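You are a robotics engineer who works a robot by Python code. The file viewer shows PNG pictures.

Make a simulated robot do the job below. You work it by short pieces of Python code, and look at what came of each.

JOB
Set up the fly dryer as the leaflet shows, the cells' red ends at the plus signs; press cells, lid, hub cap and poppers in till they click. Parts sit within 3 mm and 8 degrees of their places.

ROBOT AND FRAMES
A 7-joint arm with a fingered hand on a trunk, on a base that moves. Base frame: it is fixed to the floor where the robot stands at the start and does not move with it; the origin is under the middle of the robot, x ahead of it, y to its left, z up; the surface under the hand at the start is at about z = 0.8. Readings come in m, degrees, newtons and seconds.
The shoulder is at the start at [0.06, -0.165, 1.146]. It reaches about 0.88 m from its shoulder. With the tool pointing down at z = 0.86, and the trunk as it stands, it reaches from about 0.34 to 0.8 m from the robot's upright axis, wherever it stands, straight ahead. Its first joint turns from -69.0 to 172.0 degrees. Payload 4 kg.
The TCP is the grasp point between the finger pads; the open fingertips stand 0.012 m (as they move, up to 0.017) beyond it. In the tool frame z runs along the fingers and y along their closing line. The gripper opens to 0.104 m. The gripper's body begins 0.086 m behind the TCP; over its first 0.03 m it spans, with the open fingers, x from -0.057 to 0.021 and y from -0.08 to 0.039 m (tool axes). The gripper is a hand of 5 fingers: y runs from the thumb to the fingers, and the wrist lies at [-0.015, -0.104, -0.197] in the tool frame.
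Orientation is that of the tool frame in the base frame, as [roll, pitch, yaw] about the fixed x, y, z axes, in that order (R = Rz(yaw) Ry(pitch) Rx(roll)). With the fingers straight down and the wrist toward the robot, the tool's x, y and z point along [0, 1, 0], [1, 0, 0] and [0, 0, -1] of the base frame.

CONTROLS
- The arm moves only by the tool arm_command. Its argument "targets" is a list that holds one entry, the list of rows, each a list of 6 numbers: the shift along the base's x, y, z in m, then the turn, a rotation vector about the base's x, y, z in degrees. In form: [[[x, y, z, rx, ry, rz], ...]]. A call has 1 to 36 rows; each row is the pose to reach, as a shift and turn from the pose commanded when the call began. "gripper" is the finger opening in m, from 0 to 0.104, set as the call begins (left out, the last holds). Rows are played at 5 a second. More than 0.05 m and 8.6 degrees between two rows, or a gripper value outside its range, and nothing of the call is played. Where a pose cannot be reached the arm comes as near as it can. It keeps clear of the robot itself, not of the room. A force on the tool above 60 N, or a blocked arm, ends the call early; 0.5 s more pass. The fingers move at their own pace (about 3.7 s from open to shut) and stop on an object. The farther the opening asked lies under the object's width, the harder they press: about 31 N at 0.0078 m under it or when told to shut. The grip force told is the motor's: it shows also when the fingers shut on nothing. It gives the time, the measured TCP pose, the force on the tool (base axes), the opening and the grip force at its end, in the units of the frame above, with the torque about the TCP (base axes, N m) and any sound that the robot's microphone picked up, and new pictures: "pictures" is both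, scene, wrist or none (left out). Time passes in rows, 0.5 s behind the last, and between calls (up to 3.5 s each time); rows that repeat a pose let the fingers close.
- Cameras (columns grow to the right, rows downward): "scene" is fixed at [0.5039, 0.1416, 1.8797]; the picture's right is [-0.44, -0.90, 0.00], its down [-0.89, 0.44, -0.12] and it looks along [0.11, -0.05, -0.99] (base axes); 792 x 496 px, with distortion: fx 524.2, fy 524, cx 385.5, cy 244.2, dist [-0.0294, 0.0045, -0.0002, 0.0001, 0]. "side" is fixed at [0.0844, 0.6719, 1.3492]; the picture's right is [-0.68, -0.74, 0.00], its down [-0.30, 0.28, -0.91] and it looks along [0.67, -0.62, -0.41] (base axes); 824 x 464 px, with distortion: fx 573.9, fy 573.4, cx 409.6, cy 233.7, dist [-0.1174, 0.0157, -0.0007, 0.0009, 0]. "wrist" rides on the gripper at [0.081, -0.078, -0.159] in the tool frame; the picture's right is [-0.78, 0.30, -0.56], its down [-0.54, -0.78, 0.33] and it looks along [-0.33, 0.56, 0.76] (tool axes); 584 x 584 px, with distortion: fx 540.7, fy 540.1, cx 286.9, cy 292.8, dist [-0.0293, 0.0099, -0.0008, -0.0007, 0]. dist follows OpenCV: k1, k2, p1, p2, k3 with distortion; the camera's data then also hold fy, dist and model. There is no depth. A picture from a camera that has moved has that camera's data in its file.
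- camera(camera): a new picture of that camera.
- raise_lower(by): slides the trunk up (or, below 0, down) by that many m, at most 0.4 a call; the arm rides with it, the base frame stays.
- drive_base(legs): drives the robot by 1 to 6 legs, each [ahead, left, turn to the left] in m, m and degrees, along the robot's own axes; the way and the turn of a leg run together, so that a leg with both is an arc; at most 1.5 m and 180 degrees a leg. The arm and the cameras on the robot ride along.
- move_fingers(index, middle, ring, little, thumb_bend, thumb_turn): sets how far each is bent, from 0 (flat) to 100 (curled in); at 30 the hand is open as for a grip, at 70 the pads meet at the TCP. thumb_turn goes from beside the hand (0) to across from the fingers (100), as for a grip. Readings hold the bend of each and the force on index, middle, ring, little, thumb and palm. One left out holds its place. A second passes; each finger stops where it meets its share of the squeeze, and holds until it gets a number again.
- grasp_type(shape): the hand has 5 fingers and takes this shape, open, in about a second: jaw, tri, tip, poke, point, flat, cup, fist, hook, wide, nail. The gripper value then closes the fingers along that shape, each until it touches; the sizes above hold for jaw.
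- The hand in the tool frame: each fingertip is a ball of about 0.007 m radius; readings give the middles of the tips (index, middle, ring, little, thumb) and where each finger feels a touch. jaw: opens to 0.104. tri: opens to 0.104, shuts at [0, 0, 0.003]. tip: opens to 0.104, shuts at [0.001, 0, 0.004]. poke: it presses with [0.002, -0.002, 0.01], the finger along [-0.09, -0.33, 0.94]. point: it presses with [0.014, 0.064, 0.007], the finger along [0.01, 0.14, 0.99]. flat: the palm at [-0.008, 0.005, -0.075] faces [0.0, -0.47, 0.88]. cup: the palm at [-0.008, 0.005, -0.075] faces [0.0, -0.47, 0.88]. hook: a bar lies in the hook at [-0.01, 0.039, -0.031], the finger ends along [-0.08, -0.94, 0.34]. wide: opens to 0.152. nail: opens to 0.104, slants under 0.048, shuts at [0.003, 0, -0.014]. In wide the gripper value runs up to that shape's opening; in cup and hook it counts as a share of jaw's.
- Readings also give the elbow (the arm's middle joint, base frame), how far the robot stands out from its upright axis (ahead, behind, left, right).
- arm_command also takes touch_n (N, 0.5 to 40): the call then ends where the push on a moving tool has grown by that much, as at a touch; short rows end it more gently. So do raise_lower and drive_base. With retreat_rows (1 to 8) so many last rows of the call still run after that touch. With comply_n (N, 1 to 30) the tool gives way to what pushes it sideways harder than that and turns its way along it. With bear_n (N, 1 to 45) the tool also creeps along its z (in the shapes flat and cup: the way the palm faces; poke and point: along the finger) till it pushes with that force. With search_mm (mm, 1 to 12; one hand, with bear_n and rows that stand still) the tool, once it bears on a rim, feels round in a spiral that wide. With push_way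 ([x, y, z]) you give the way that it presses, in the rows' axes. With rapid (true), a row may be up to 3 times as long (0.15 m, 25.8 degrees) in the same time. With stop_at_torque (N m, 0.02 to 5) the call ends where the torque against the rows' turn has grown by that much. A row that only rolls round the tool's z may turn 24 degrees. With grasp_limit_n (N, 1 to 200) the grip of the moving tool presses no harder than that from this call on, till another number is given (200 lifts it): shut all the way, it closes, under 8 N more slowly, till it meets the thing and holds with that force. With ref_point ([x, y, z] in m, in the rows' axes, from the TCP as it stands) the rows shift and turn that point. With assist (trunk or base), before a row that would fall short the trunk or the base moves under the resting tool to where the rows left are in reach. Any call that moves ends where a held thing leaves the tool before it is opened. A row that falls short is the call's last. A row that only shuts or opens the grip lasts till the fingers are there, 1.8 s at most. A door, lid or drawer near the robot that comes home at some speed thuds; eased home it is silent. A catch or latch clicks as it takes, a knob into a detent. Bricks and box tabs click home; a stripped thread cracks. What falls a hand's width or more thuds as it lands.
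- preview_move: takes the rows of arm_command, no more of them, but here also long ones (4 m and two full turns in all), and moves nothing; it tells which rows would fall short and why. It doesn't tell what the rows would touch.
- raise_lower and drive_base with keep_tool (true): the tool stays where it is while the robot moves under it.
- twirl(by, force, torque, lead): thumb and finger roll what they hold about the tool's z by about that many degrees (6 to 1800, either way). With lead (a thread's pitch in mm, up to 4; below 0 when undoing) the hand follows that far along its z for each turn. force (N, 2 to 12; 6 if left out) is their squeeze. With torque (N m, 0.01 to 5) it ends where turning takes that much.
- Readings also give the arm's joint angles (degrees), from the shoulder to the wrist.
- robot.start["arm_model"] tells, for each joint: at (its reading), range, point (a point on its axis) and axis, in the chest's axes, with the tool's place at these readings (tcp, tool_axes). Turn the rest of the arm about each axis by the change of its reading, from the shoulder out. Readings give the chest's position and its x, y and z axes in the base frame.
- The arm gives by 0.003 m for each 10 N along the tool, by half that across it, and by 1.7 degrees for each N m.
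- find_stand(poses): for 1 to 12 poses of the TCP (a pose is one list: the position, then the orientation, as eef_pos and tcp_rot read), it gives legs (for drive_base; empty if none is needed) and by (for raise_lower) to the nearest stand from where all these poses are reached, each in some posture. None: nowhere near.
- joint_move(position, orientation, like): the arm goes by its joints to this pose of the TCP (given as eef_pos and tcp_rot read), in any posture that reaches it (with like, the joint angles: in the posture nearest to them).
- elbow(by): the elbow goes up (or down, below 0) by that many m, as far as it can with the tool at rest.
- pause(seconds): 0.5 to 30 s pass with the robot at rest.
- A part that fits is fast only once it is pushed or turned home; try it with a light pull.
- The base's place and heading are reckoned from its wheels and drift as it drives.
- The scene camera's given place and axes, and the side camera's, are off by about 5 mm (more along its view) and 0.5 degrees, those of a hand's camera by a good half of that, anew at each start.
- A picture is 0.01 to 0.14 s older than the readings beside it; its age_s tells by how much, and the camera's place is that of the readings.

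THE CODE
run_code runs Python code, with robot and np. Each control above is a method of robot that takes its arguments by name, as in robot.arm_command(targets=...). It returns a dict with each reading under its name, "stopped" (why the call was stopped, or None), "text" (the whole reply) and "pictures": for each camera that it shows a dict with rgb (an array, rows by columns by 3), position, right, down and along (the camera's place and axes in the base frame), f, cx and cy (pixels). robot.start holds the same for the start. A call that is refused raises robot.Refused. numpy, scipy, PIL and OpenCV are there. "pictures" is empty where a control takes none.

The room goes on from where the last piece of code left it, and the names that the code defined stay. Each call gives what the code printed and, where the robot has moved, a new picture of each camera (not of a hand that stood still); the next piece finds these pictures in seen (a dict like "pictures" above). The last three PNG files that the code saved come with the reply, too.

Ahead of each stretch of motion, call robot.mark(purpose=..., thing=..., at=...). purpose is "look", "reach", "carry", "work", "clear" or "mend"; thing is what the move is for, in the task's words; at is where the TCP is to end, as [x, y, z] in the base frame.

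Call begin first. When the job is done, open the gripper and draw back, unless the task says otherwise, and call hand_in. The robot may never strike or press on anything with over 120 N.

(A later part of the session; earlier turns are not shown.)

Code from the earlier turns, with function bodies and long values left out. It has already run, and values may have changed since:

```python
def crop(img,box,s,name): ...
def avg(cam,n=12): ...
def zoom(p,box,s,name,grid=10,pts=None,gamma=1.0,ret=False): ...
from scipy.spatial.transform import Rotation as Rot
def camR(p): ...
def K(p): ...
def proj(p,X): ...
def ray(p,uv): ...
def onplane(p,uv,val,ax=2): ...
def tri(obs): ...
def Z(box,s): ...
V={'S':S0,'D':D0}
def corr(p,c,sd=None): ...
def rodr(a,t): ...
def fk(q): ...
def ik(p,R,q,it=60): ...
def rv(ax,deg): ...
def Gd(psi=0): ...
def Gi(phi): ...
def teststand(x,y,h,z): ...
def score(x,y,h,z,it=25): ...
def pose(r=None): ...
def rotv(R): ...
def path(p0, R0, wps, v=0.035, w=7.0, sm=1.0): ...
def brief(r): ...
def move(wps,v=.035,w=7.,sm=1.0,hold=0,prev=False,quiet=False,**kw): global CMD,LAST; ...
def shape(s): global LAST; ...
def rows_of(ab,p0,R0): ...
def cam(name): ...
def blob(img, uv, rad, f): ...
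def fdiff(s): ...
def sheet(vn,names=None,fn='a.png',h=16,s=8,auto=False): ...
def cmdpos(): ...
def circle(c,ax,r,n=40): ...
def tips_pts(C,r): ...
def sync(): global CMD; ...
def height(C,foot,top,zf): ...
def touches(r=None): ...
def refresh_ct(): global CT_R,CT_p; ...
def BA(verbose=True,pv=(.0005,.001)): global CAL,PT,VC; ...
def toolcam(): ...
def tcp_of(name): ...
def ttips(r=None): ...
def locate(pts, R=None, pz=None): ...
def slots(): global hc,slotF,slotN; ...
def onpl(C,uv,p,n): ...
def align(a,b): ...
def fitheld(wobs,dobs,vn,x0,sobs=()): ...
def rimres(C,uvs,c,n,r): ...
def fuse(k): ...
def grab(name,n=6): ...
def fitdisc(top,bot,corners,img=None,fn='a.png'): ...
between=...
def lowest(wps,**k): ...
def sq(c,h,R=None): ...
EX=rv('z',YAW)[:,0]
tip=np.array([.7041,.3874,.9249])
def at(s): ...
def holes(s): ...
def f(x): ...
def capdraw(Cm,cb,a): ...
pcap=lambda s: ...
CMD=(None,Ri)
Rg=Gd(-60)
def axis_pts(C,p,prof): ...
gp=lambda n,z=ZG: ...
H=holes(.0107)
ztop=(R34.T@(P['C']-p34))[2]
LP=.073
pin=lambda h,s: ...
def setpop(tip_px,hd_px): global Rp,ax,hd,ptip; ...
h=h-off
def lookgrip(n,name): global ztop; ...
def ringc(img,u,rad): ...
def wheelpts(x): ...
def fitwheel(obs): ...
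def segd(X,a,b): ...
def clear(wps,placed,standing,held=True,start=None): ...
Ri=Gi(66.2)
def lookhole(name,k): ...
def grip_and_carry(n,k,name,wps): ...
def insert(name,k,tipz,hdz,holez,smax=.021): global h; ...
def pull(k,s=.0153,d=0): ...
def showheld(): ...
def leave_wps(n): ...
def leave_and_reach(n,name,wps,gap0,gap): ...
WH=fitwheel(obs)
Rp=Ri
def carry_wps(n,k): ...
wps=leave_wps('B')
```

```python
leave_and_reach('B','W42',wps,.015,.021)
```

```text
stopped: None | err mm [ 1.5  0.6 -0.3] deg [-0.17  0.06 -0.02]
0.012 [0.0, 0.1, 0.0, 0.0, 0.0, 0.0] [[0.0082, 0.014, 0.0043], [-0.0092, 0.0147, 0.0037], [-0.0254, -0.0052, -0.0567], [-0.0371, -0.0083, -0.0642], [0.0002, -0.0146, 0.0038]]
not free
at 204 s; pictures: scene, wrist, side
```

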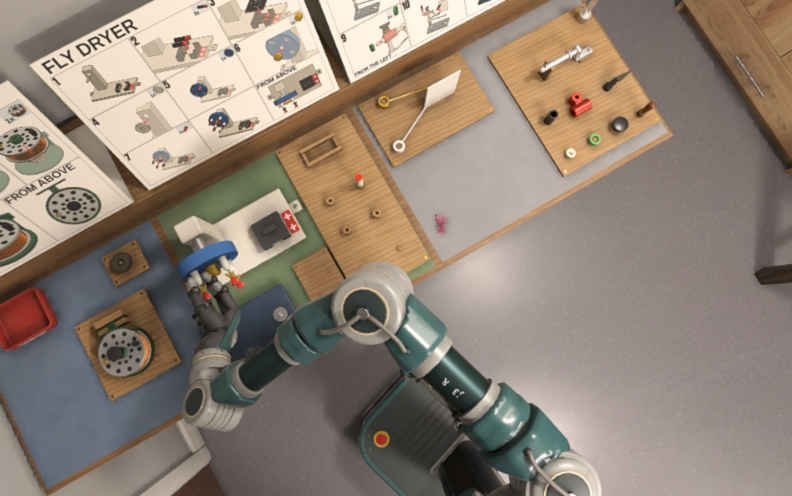

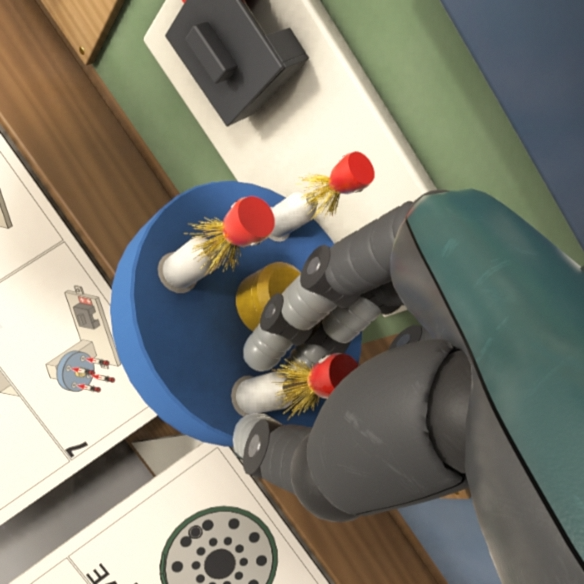

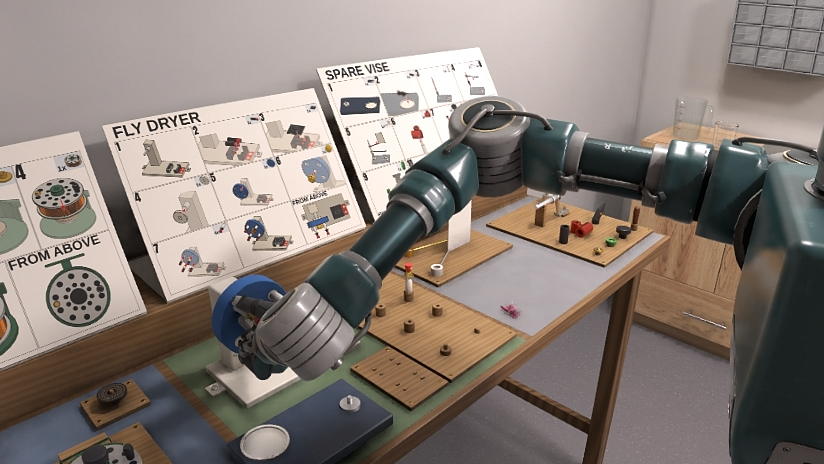

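```python
robot.mark(purpose='reach',thing='popper',at=gp('B').tolist())
r=move(wps,gripper=.022)
lookgrip('B','W42')
```

```text
t: 210.3 | eef_pos: [0.7551, 0.0714, 0.8435] | tcp_rot: [-179.8, 0.1, 33.4] | contact_force: [-0.5, 0.4, 0.0] | torque: [-0.01, -0.01, 0.0] | finger_gap: 0.0187 | grasp_force: 0.0 | bend: [61.0, 62.0, 95.0, 96.0, 63.0, 100.0] | finger forces: [0.0, 0.0, 0.0, 0.0, 0.1, 0.0] | fingertips: [[0.0087, 0.0181, 0.0036], [-0.0086, 0.0178, 0.0045], [-0.0247, -0.0071, -0.055], [-0.0371, -0.0089, -0.0624], [-0.0016, -0.0189, 0.0033]] | joint angles: [100.6, 43.8, -124.4, 86.0, -113.1, 82.6, -55.6] | joints allow a turn about the tool's z of: [100.0, -80.0]
stopped: None | err mm [ 0.6  0.9 -1. ] deg [ 0.11  0.19 -0.  ]
axis in tool [-0.0004  0.0017  0.0026]
at 210 s; pictures: scene, wrist, side, a.png, b.png
```

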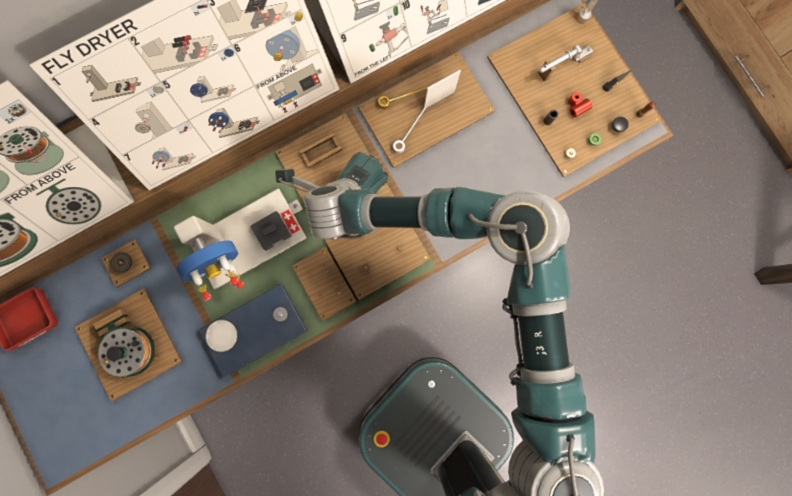

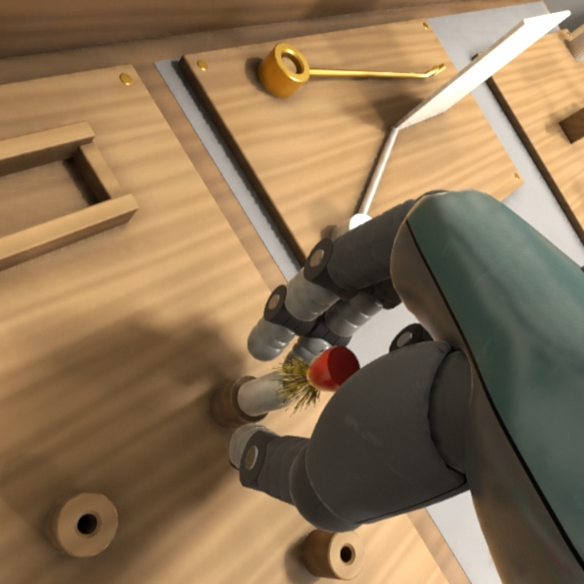

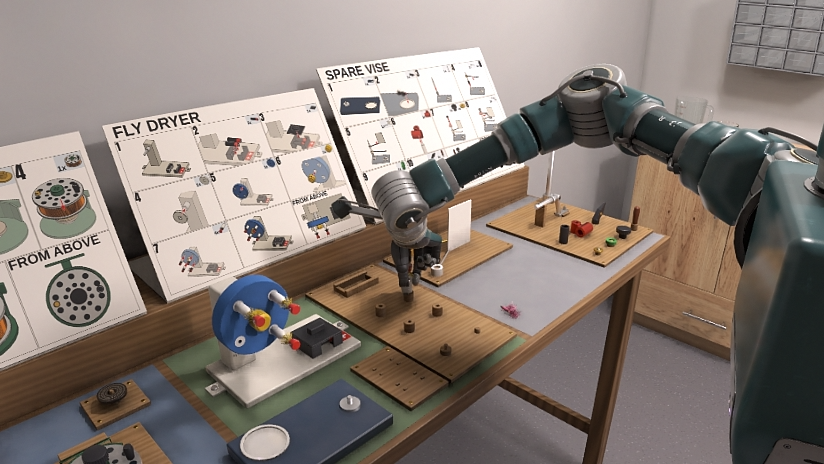

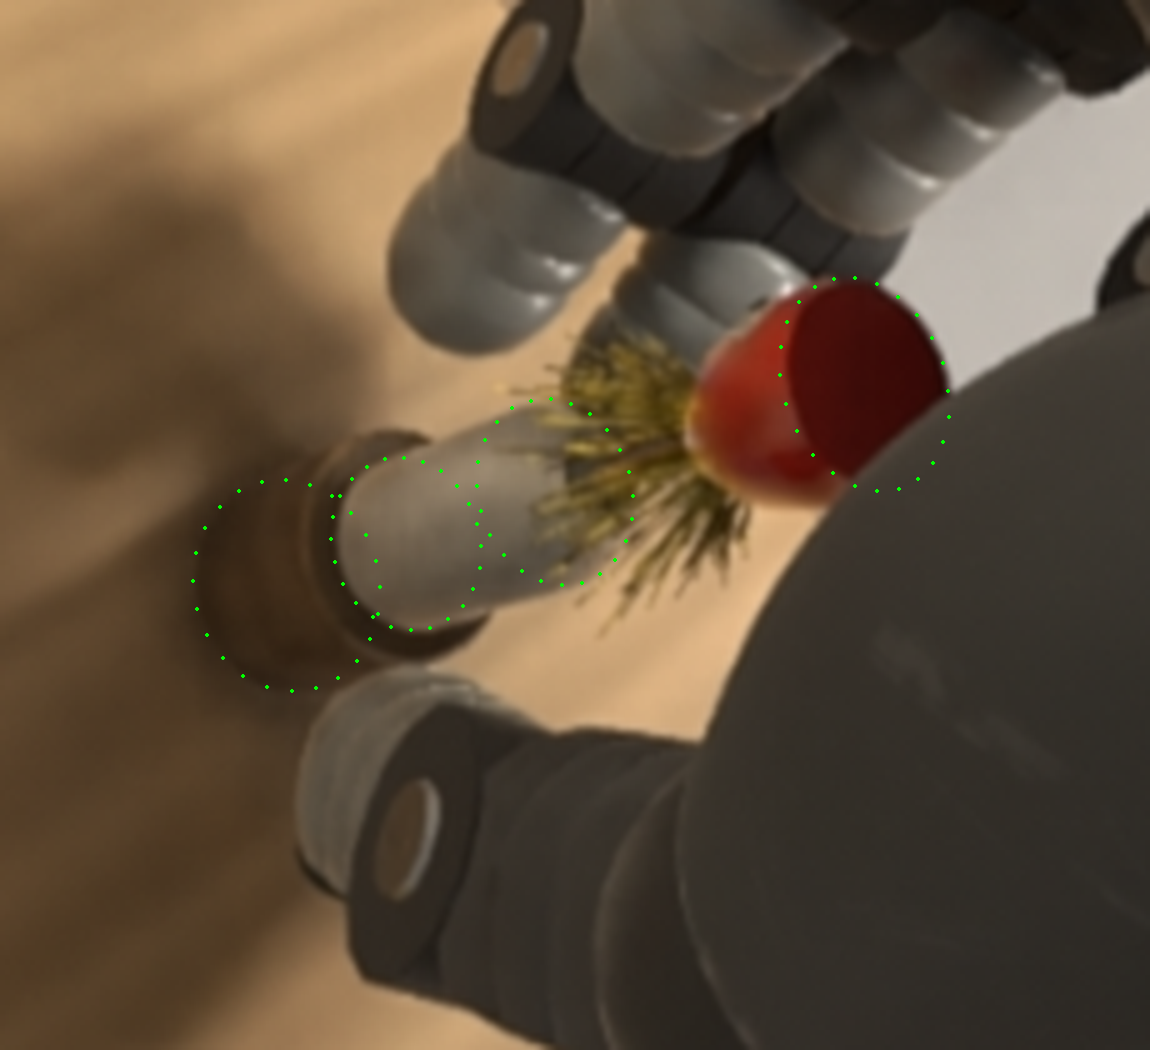

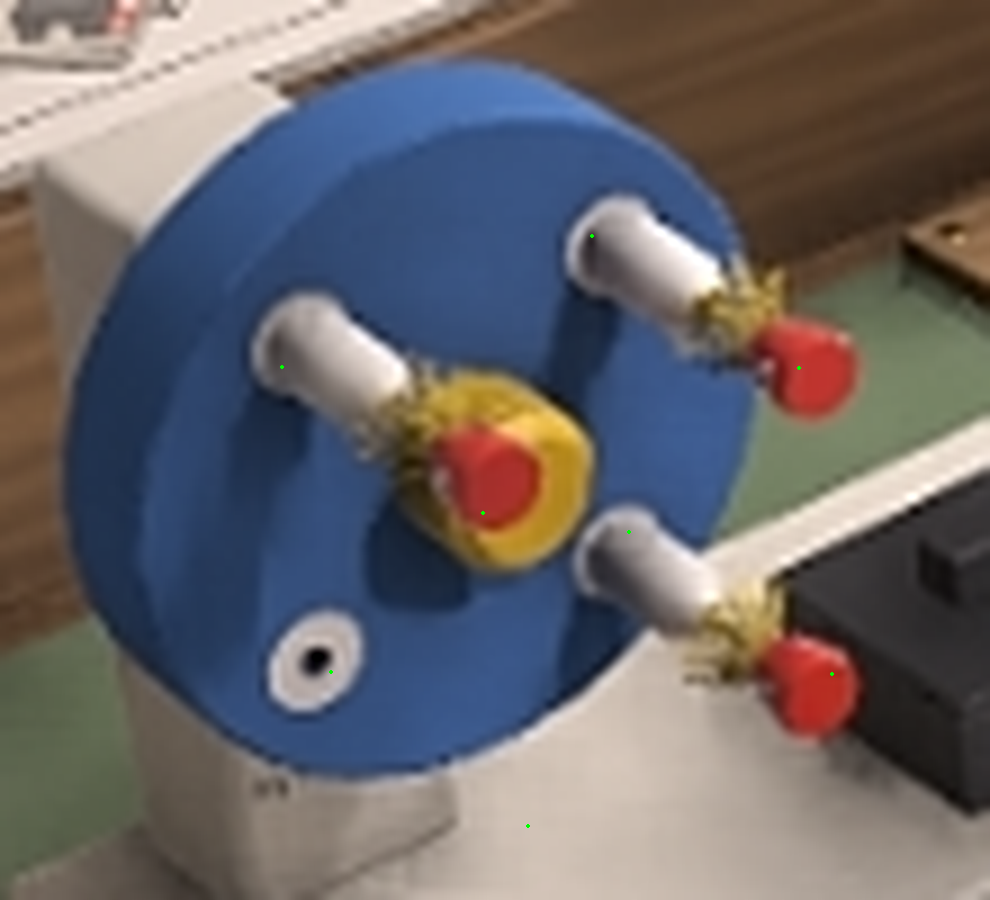

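```python
ptip=np.array([-.0016,.0022,ztop+LP]); Rp=Ri
wps=carry_wps('B','BL'); clear(wps,['TR','BR','TL'],''); lowest(wps); move(wps+[(pin(WH['BL'],.021),Rp)],prev=True)
clear(wps+[(pin(WH['BL'],.021),Rp)],['TR','BR','TL'],'')
print(tri([(VC['D'],(265,442)),(VC['S'],(221,336))]))
```

```text
{'TR': (48, 20), 'BR': (22, 5), 'TL': (24, 1), 'knob': (39, 10), 'hub': (23, 20)} low z at end 0.8542679141657586
lowest z of wrist, cam, knuckles.. [0.9929 1.0057 0.8346 0.8615 0.8438 0.9567 0.9536] max x [0.6848 0.7792 0.7336 0.8015 0.7281 0.7272 0.6621]
30 rows; every row is in reach
fingertips at the last pose, as now bent (base frame): [[0.704, 0.402, 0.89], [0.703, 0.418, 0.883], [0.642, 0.439, 0.9], [0.635, 0.45, 0.897], [0.701, 0.425, 0.921]]
{'TR': (48, 20), 'BR': (17, 6), 'TL': (13, 2), 'knob': (39, 10), 'hub': (10, 4)} low z at end 0.8542679141657586
(array([0.6004, 0.4532, 0.8226]), [array([-0., -0.]), array([0., 0.])])
at 210 s; pictures: scene, wrist, side
```

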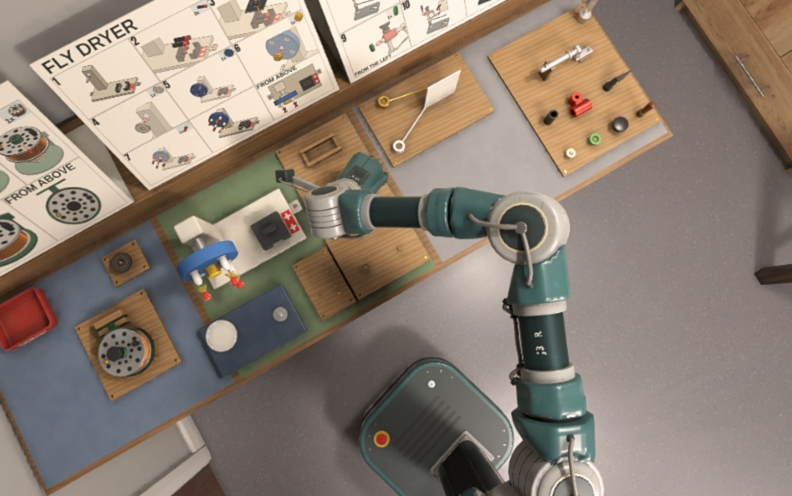

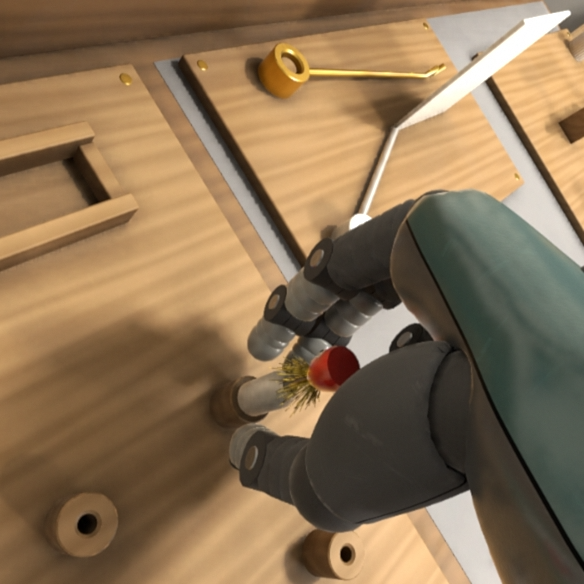

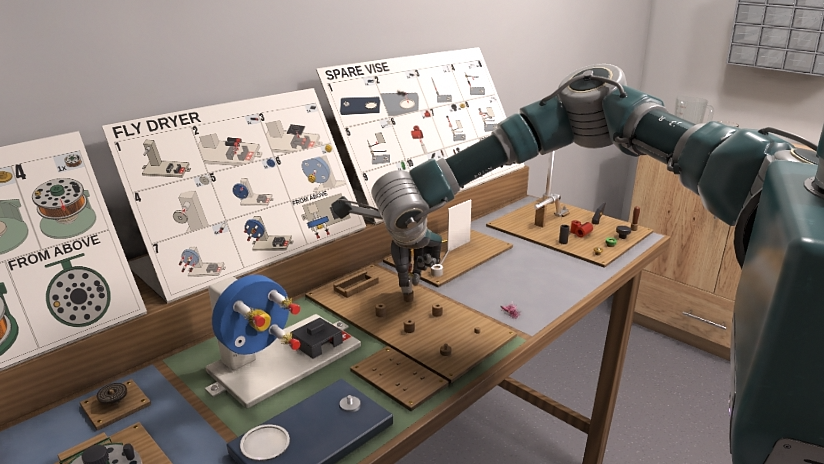

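```python
grip_and_carry('B','BL','W43',wps)
```

```text
stopped: None | err mm [ 0.5  0.7 -0.7] deg [ 0.11  0.19 -0.  ]
0.008 [3.3, 3.9, 0.1, 0.0, 6.2, 0.1] [[0.0093, 0.0092, 0.0031], [-0.0076, 0.0102, 0.0035], [-0.025, -0.0074, -0.0635], [-0.0358, -0.0078, -0.0685], [-0.0004, -0.0096, 0.0017]]
grip not as expected
at 212 s; pictures: scene, wrist, side
```

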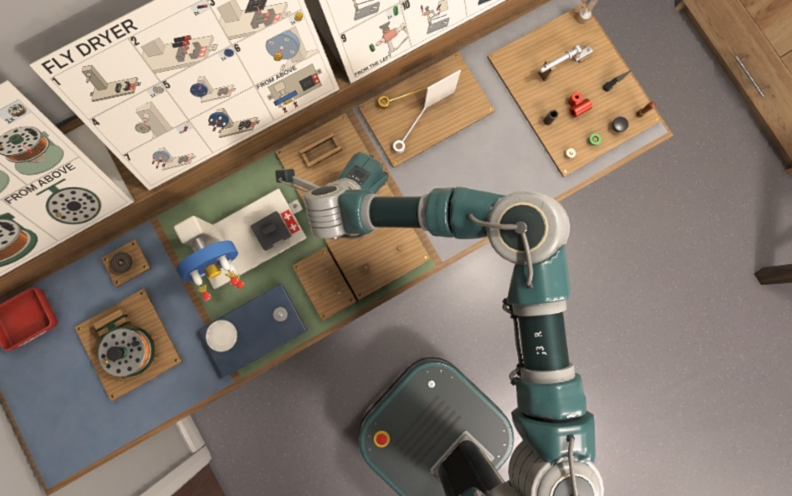

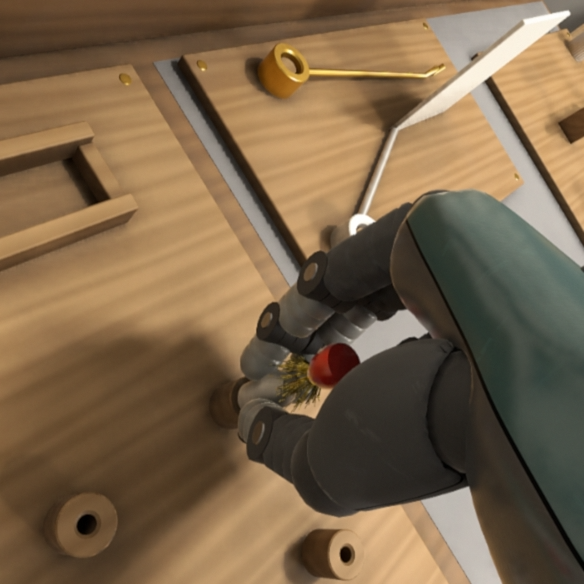

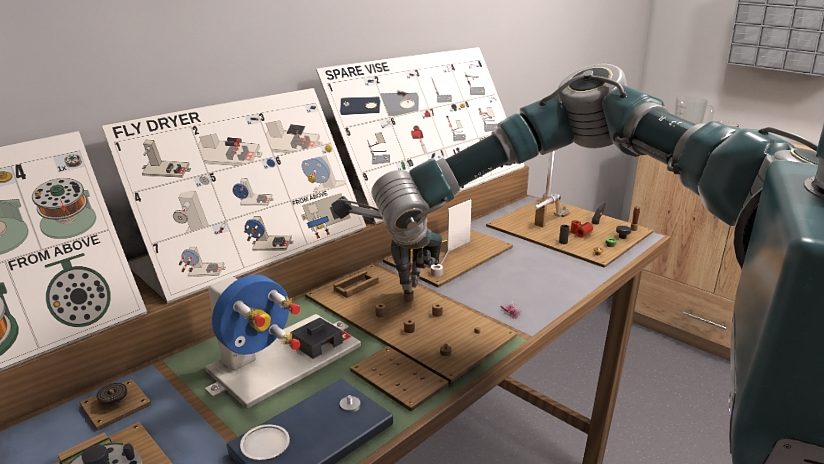

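```python
ptip=np.array([-.0008,.003,ztop+LP]); wps=carry_wps('B','BL')
robot.mark(purpose='carry',thing='popper',at=pin(WH['BL'],.018).tolist())
r=move(wps); lookhole('W43','BL')
```

```text
t: 218.2 | eef_pos: [0.667, 0.4173, 0.9035] | tcp_rot: [-90.2, -23.9, -86.5] | contact_force: [-0.5, 1.4, 0.1] | torque: [0.03, 0.01, -0.01] | finger_gap: 0.0061 | grasp_force: 7.8 | bend: [68.0, 68.0, 100.0, 100.0, 68.0, 100.0] | finger forces: [3.0, 4.4, 0.0, 0.0, 6.2, 0.0] | fingertips: [[0.0084, 0.0102, 0.0039], [-0.0076, 0.0102, 0.0035], [-0.0247, -0.0055, -0.0646], [-0.0369, -0.0057, -0.071], [-0.0008, -0.0095, 0.0031]] | touch: [[0.0044, 0.0062, 0.0033], [-0.0049, 0.0063, 0.0045], -, -, [-0.0001, -0.0038, 0.0027]] | joint angles: [87.1, 1.0, -113.3, 82.4, -139.1, 96.5, 94.8] | joints allow a turn about the tool's z of: [60.0, -70.0]
stopped: None | err mm [-0.7  2.  -0.7] deg [-0.11  0.18  0.02]
zoom px: hole [[221. 461.]] tip [[301. 447.]] head [[1001.  276.]] tip-hole [-9.7422  1.2167 -0.3433] pt-CMD [ 0.1934  1.1955 -0.2678]
at 218 s; pictures: scene, wrist, side, a.png, b.png
```

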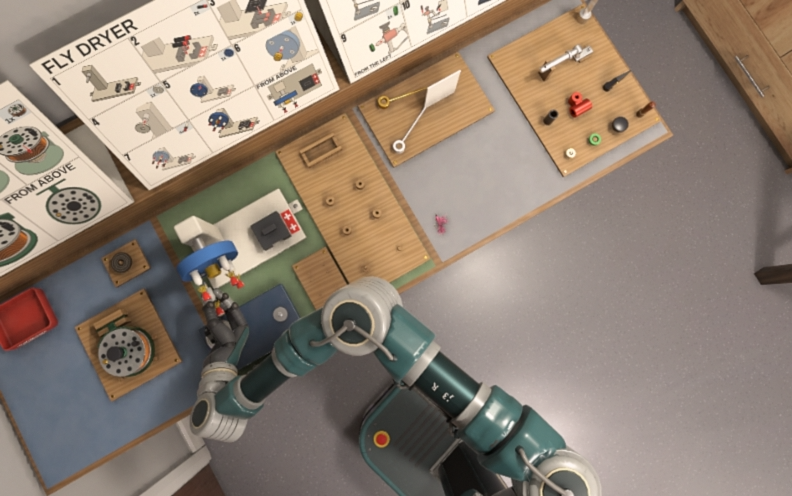

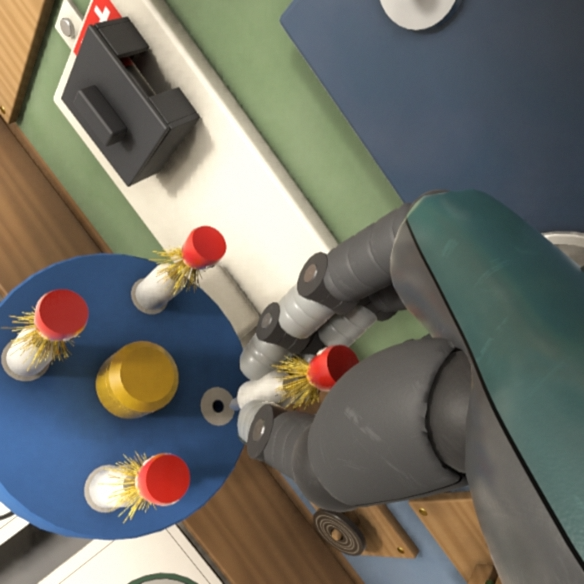

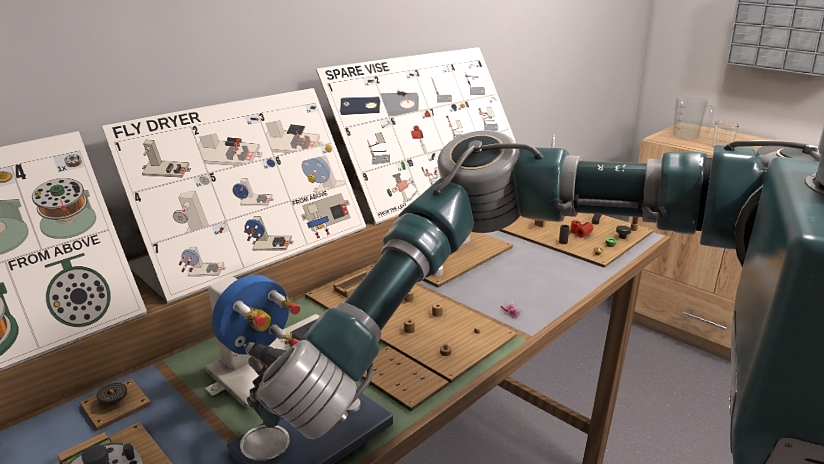

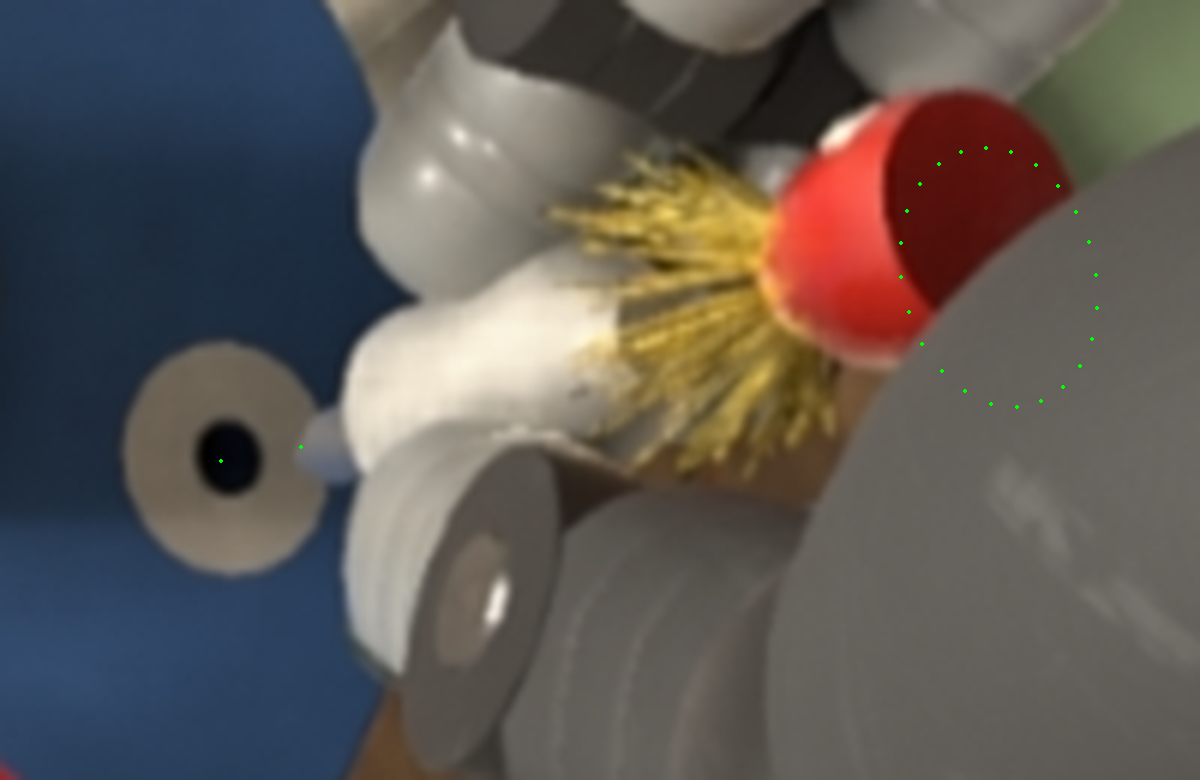

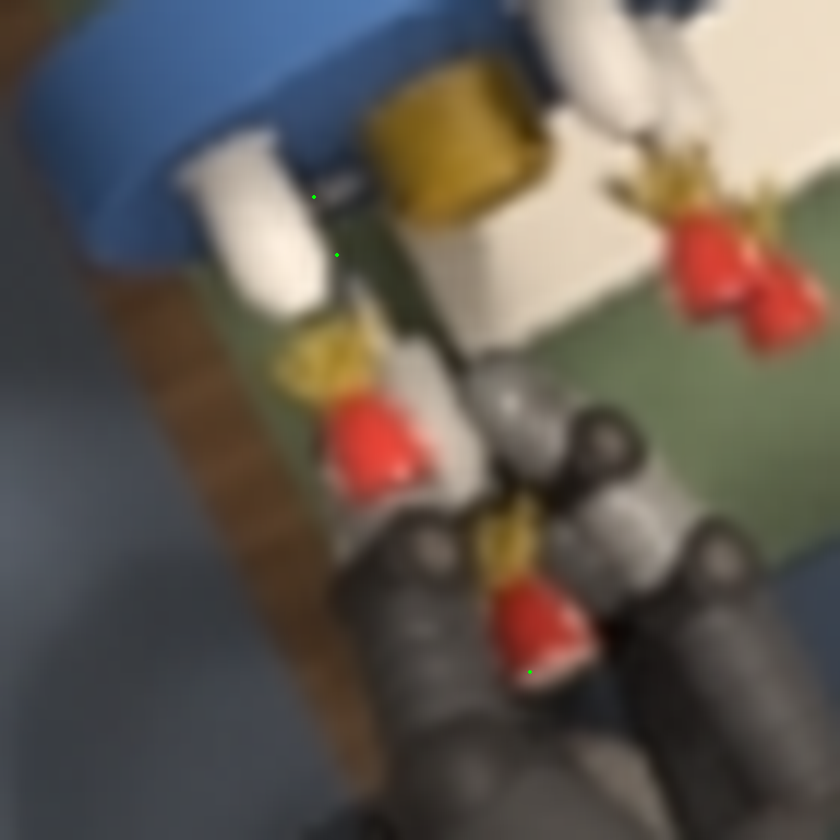

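```python
if insert('W43','BL',(296,456),(985,217),(229,458)):
    Q=Rot.from_rotvec(np.radians(-6.2)*EX).as_matrix(); c0=tip+(h-WH['BL'])
    pe=c0+Q@(pin(h,.0155)-c0)
    robot.mark(purpose='work',thing='popper',at=pe.tolist())
    r=move([(pe,Q@Rp,.003)],w=2.5,sm=.1,hold=2)
showheld()
D=avg('side',12); zoom(D,(205,268,315,368),9,'b.png',grid=0,pts=np.vstack([proj(VC['D'],H),proj(VC['D'],H-.055*EX)]))
```

```text
tip [-0.6957  2.3018 35.2597] head [ -0.7126   1.9596 -37.7403] tilt [0.0132 0.2686]
hole seen - model [-0.016   0.2697 -0.6263]
t: 220.1 | eef_pos: [0.6966, 0.4172, 0.9028] | tcp_rot: [-90.3, -23.8, -86.4] | contact_force: [-2.6, -0.5, -1.3] | torque: [0.0, 0.0, -0.01] | finger_gap: 0.0061 | grasp_force: 8.0 | bend: [68.0, 68.0, 100.0, 100.0, 68.0, 100.0] | finger forces: [3.7, 5.0, 0.1, 0.0, 6.2, 0.1] | fingertips: [[0.0084, 0.0102, 0.0039], [-0.0076, 0.0102, 0.0035], [-0.0247, -0.0055, -0.0646], [-0.0369, -0.0057, -0.071], [-0.0008, -0.0095, 0.0031]] | touch: [[0.0049, 0.0059, 0.0042], [-0.0049, 0.0063, 0.0034], -, -, [-0.0002, -0.0041, 0.0029]] | joint angles: [87.0, 1.4, -113.4, 77.8, -139.5, 92.5, 91.6] | joints allow a turn about the tool's z of: [60.0, -90.0] | heard: snap
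stopped: None | err mm [-1.8  1.3 -0.2] deg [-0.03  0.51 -0.04]
tip [18.9573  0.4619 -0.8643]
t: 221.3 | eef_pos: [0.694, 0.4148, 0.9011] | tcp_rot: [-89.7, -29.8, -86.4] | contact_force: [1.8, -0.1, -0.2] | mean force: [2.2, 0.1, -0.4] | torque: [0.01, -0.01, 0.0] | finger_gap: 0.006 | grasp_force: 8.3 | bend: [68.0, 68.0, 100.0, 100.0, 68.0, 100.0] | finger forces: [3.1, 4.6, 0.0, 0.1, 6.4, 0.0] | fingertips: [[0.0084, 0.0102, 0.0039], [-0.0092, 0.0108, 0.0039], [-0.0247, -0.0055, -0.0646], [-0.0369, -0.0057, -0.071], [-0.0008, -0.0095, 0.0031]] | touch: [[0.0047, 0.0061, 0.0045], [-0.0046, 0.0061, 0.0058], -, -, [-0.0001, -0.0034, 0.0025]] | joint angles: [86.9, -0.4, -115.5, 76.3, -138.9, 95.3, 88.5] | joints allow a turn about the tool's z of: [60.0, -80.0]
stopped: None | err mm [0.9 1.7 1.2] deg [ 0.2  -0.02  0.2 ]
at 221 s; pictures: scene, wrist, side, a.png, b.png
```

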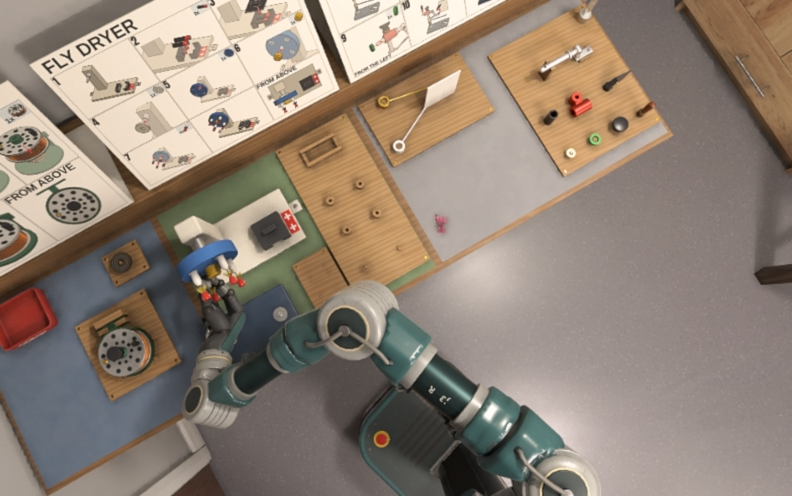

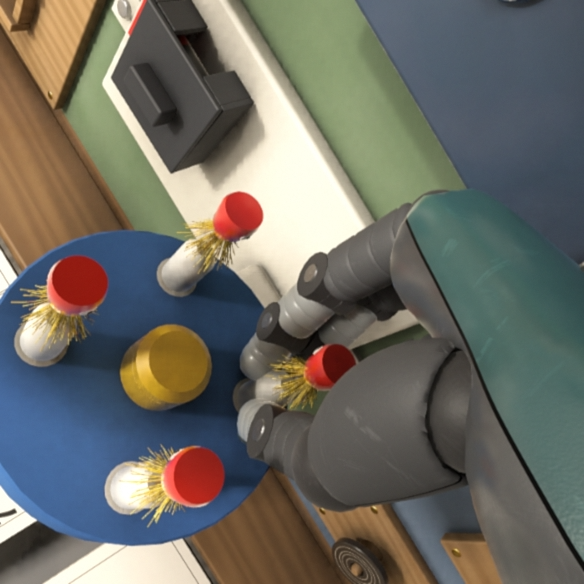

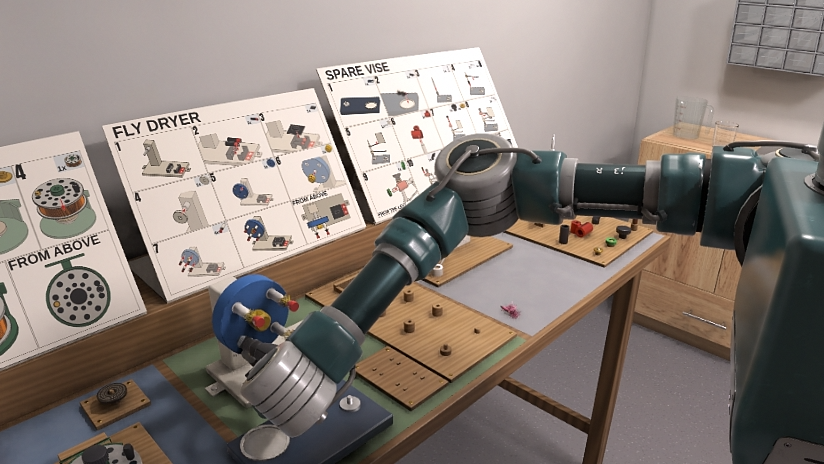

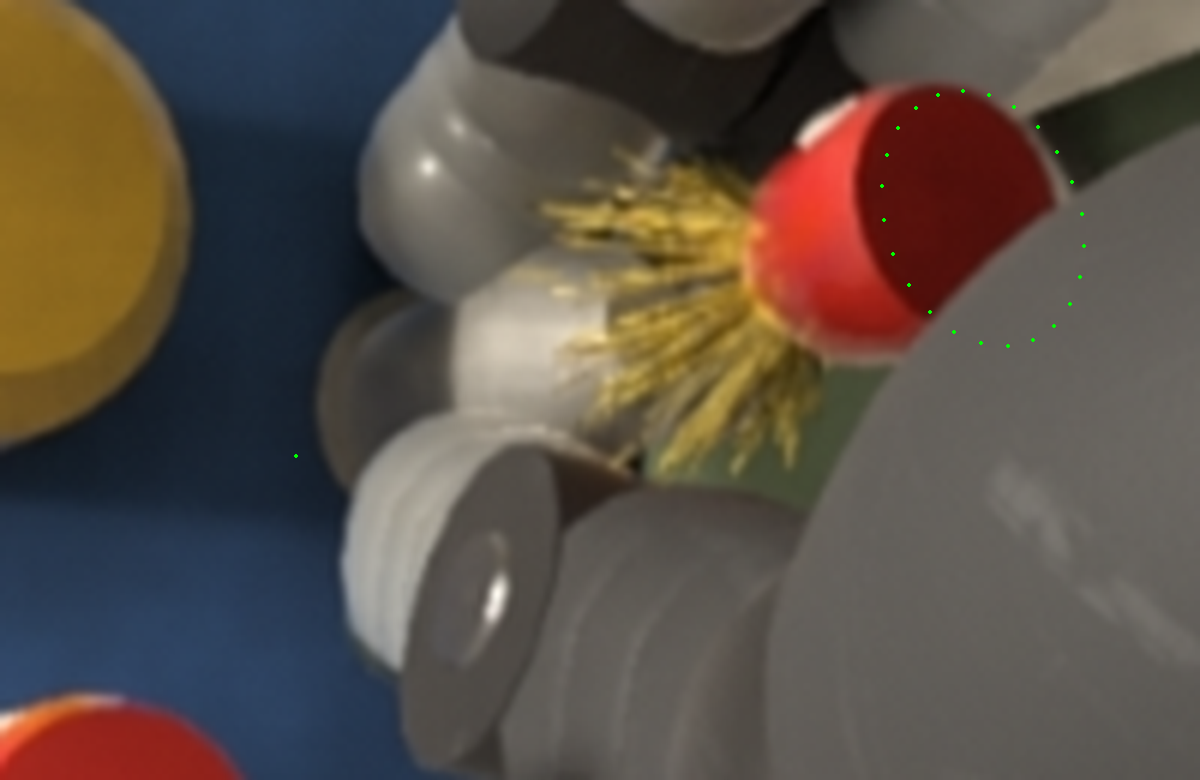

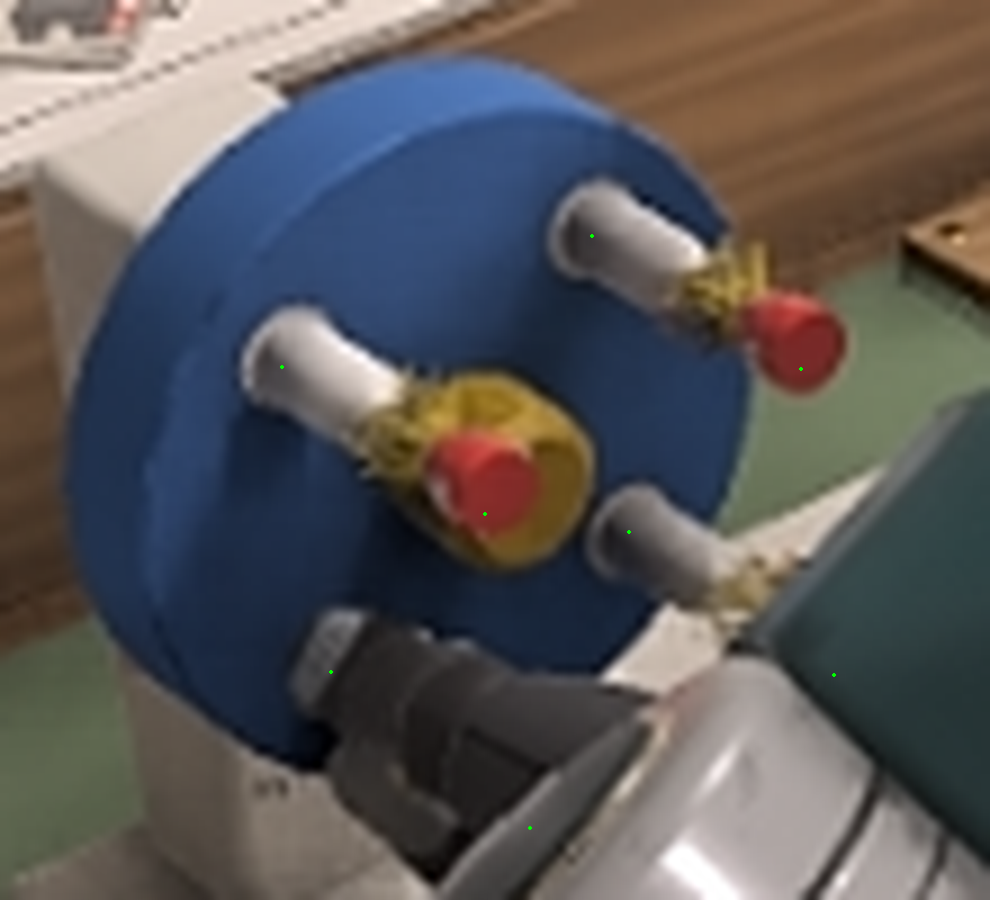

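```python
back=CMD[0]-.085*EX
robot.mark(purpose='clear',thing='popper',at=back.tolist())
r=move([(CMD[0],None)],sm=.1,hold=1,gripper=.021,quiet=True); print(r['finger_gap'],r['finger forces'],r['fingertips'])
if max(r['finger forces'])<1 and r['finger_gap']>.015:
    r=move([(back,None,.018)],sm=.8)
    grab('W44',8); C=cam('W44')
    zoom(V['W44'],(0,280,300,584),4,'a.png',grid=0,pts=np.vstack([proj(C,H),proj(C,H-.055*EX),proj(C,[tip-.0073*EX])]))
    D=avg('side',12); zoom(D,(205,268,315,368),9,'b.png',grid=0,pts=np.vstack([proj(VC['D'],H),proj(VC['D'],H-.055*EX)]))
    S=avg('scene',12); zoom(S,(165,185,315,315),7,'c.png',grid=0,pts=proj(VC['S'],H-.055*EX))
```

```text
stopped: None | err mm [-0.7  1.7  1. ] deg [ 0.2  -0.02  0.2 ]
0.0193 [0.0, 0.0, 0.1, 0.0, 0.0, 0.0] [[0.0083, 0.0174, 0.0044], [-0.0077, 0.0163, 0.0036], [-0.0249, -0.0065, -0.0559], [-0.037, -0.0092, -0.063], [0.0013, -0.0181, 0.0028]]
t: 224.8 | eef_pos: [0.6083, 0.4095, 0.9014] | tcp_rot: [-89.7, -29.8, -86.4] | contact_force: [1.1, 0.9, 0.4] | torque: [0.0, -0.02, -0.01] | finger_gap: 0.019 | grasp_force: 0.1 | bend: [62.0, 62.0, 95.0, 96.0, 62.0, 100.0] | finger forces: [0.0, 0.0, 0.0, 0.1, 0.0, 0.1] | fingertips: [[0.0083, 0.0174, 0.0044], [-0.0077, 0.0163, 0.0036], [-0.0247, -0.0069, -0.0561], [-0.0375, -0.0084, -0.0618], [0.0001, -0.0177, 0.0027]] | joint angles: [85.9, -2.0, -114.2, 89.1, -137.5, 106.9, 97.4] | joints allow a turn about the tool's z of: [60.0, -50.0]
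stopped: None | err mm [0.1 1.5 1.5] deg [ 0.2  -0.02  0.2 ]
at 225 s; pictures: scene, wrist, side, a.png, b.png, c.png
```

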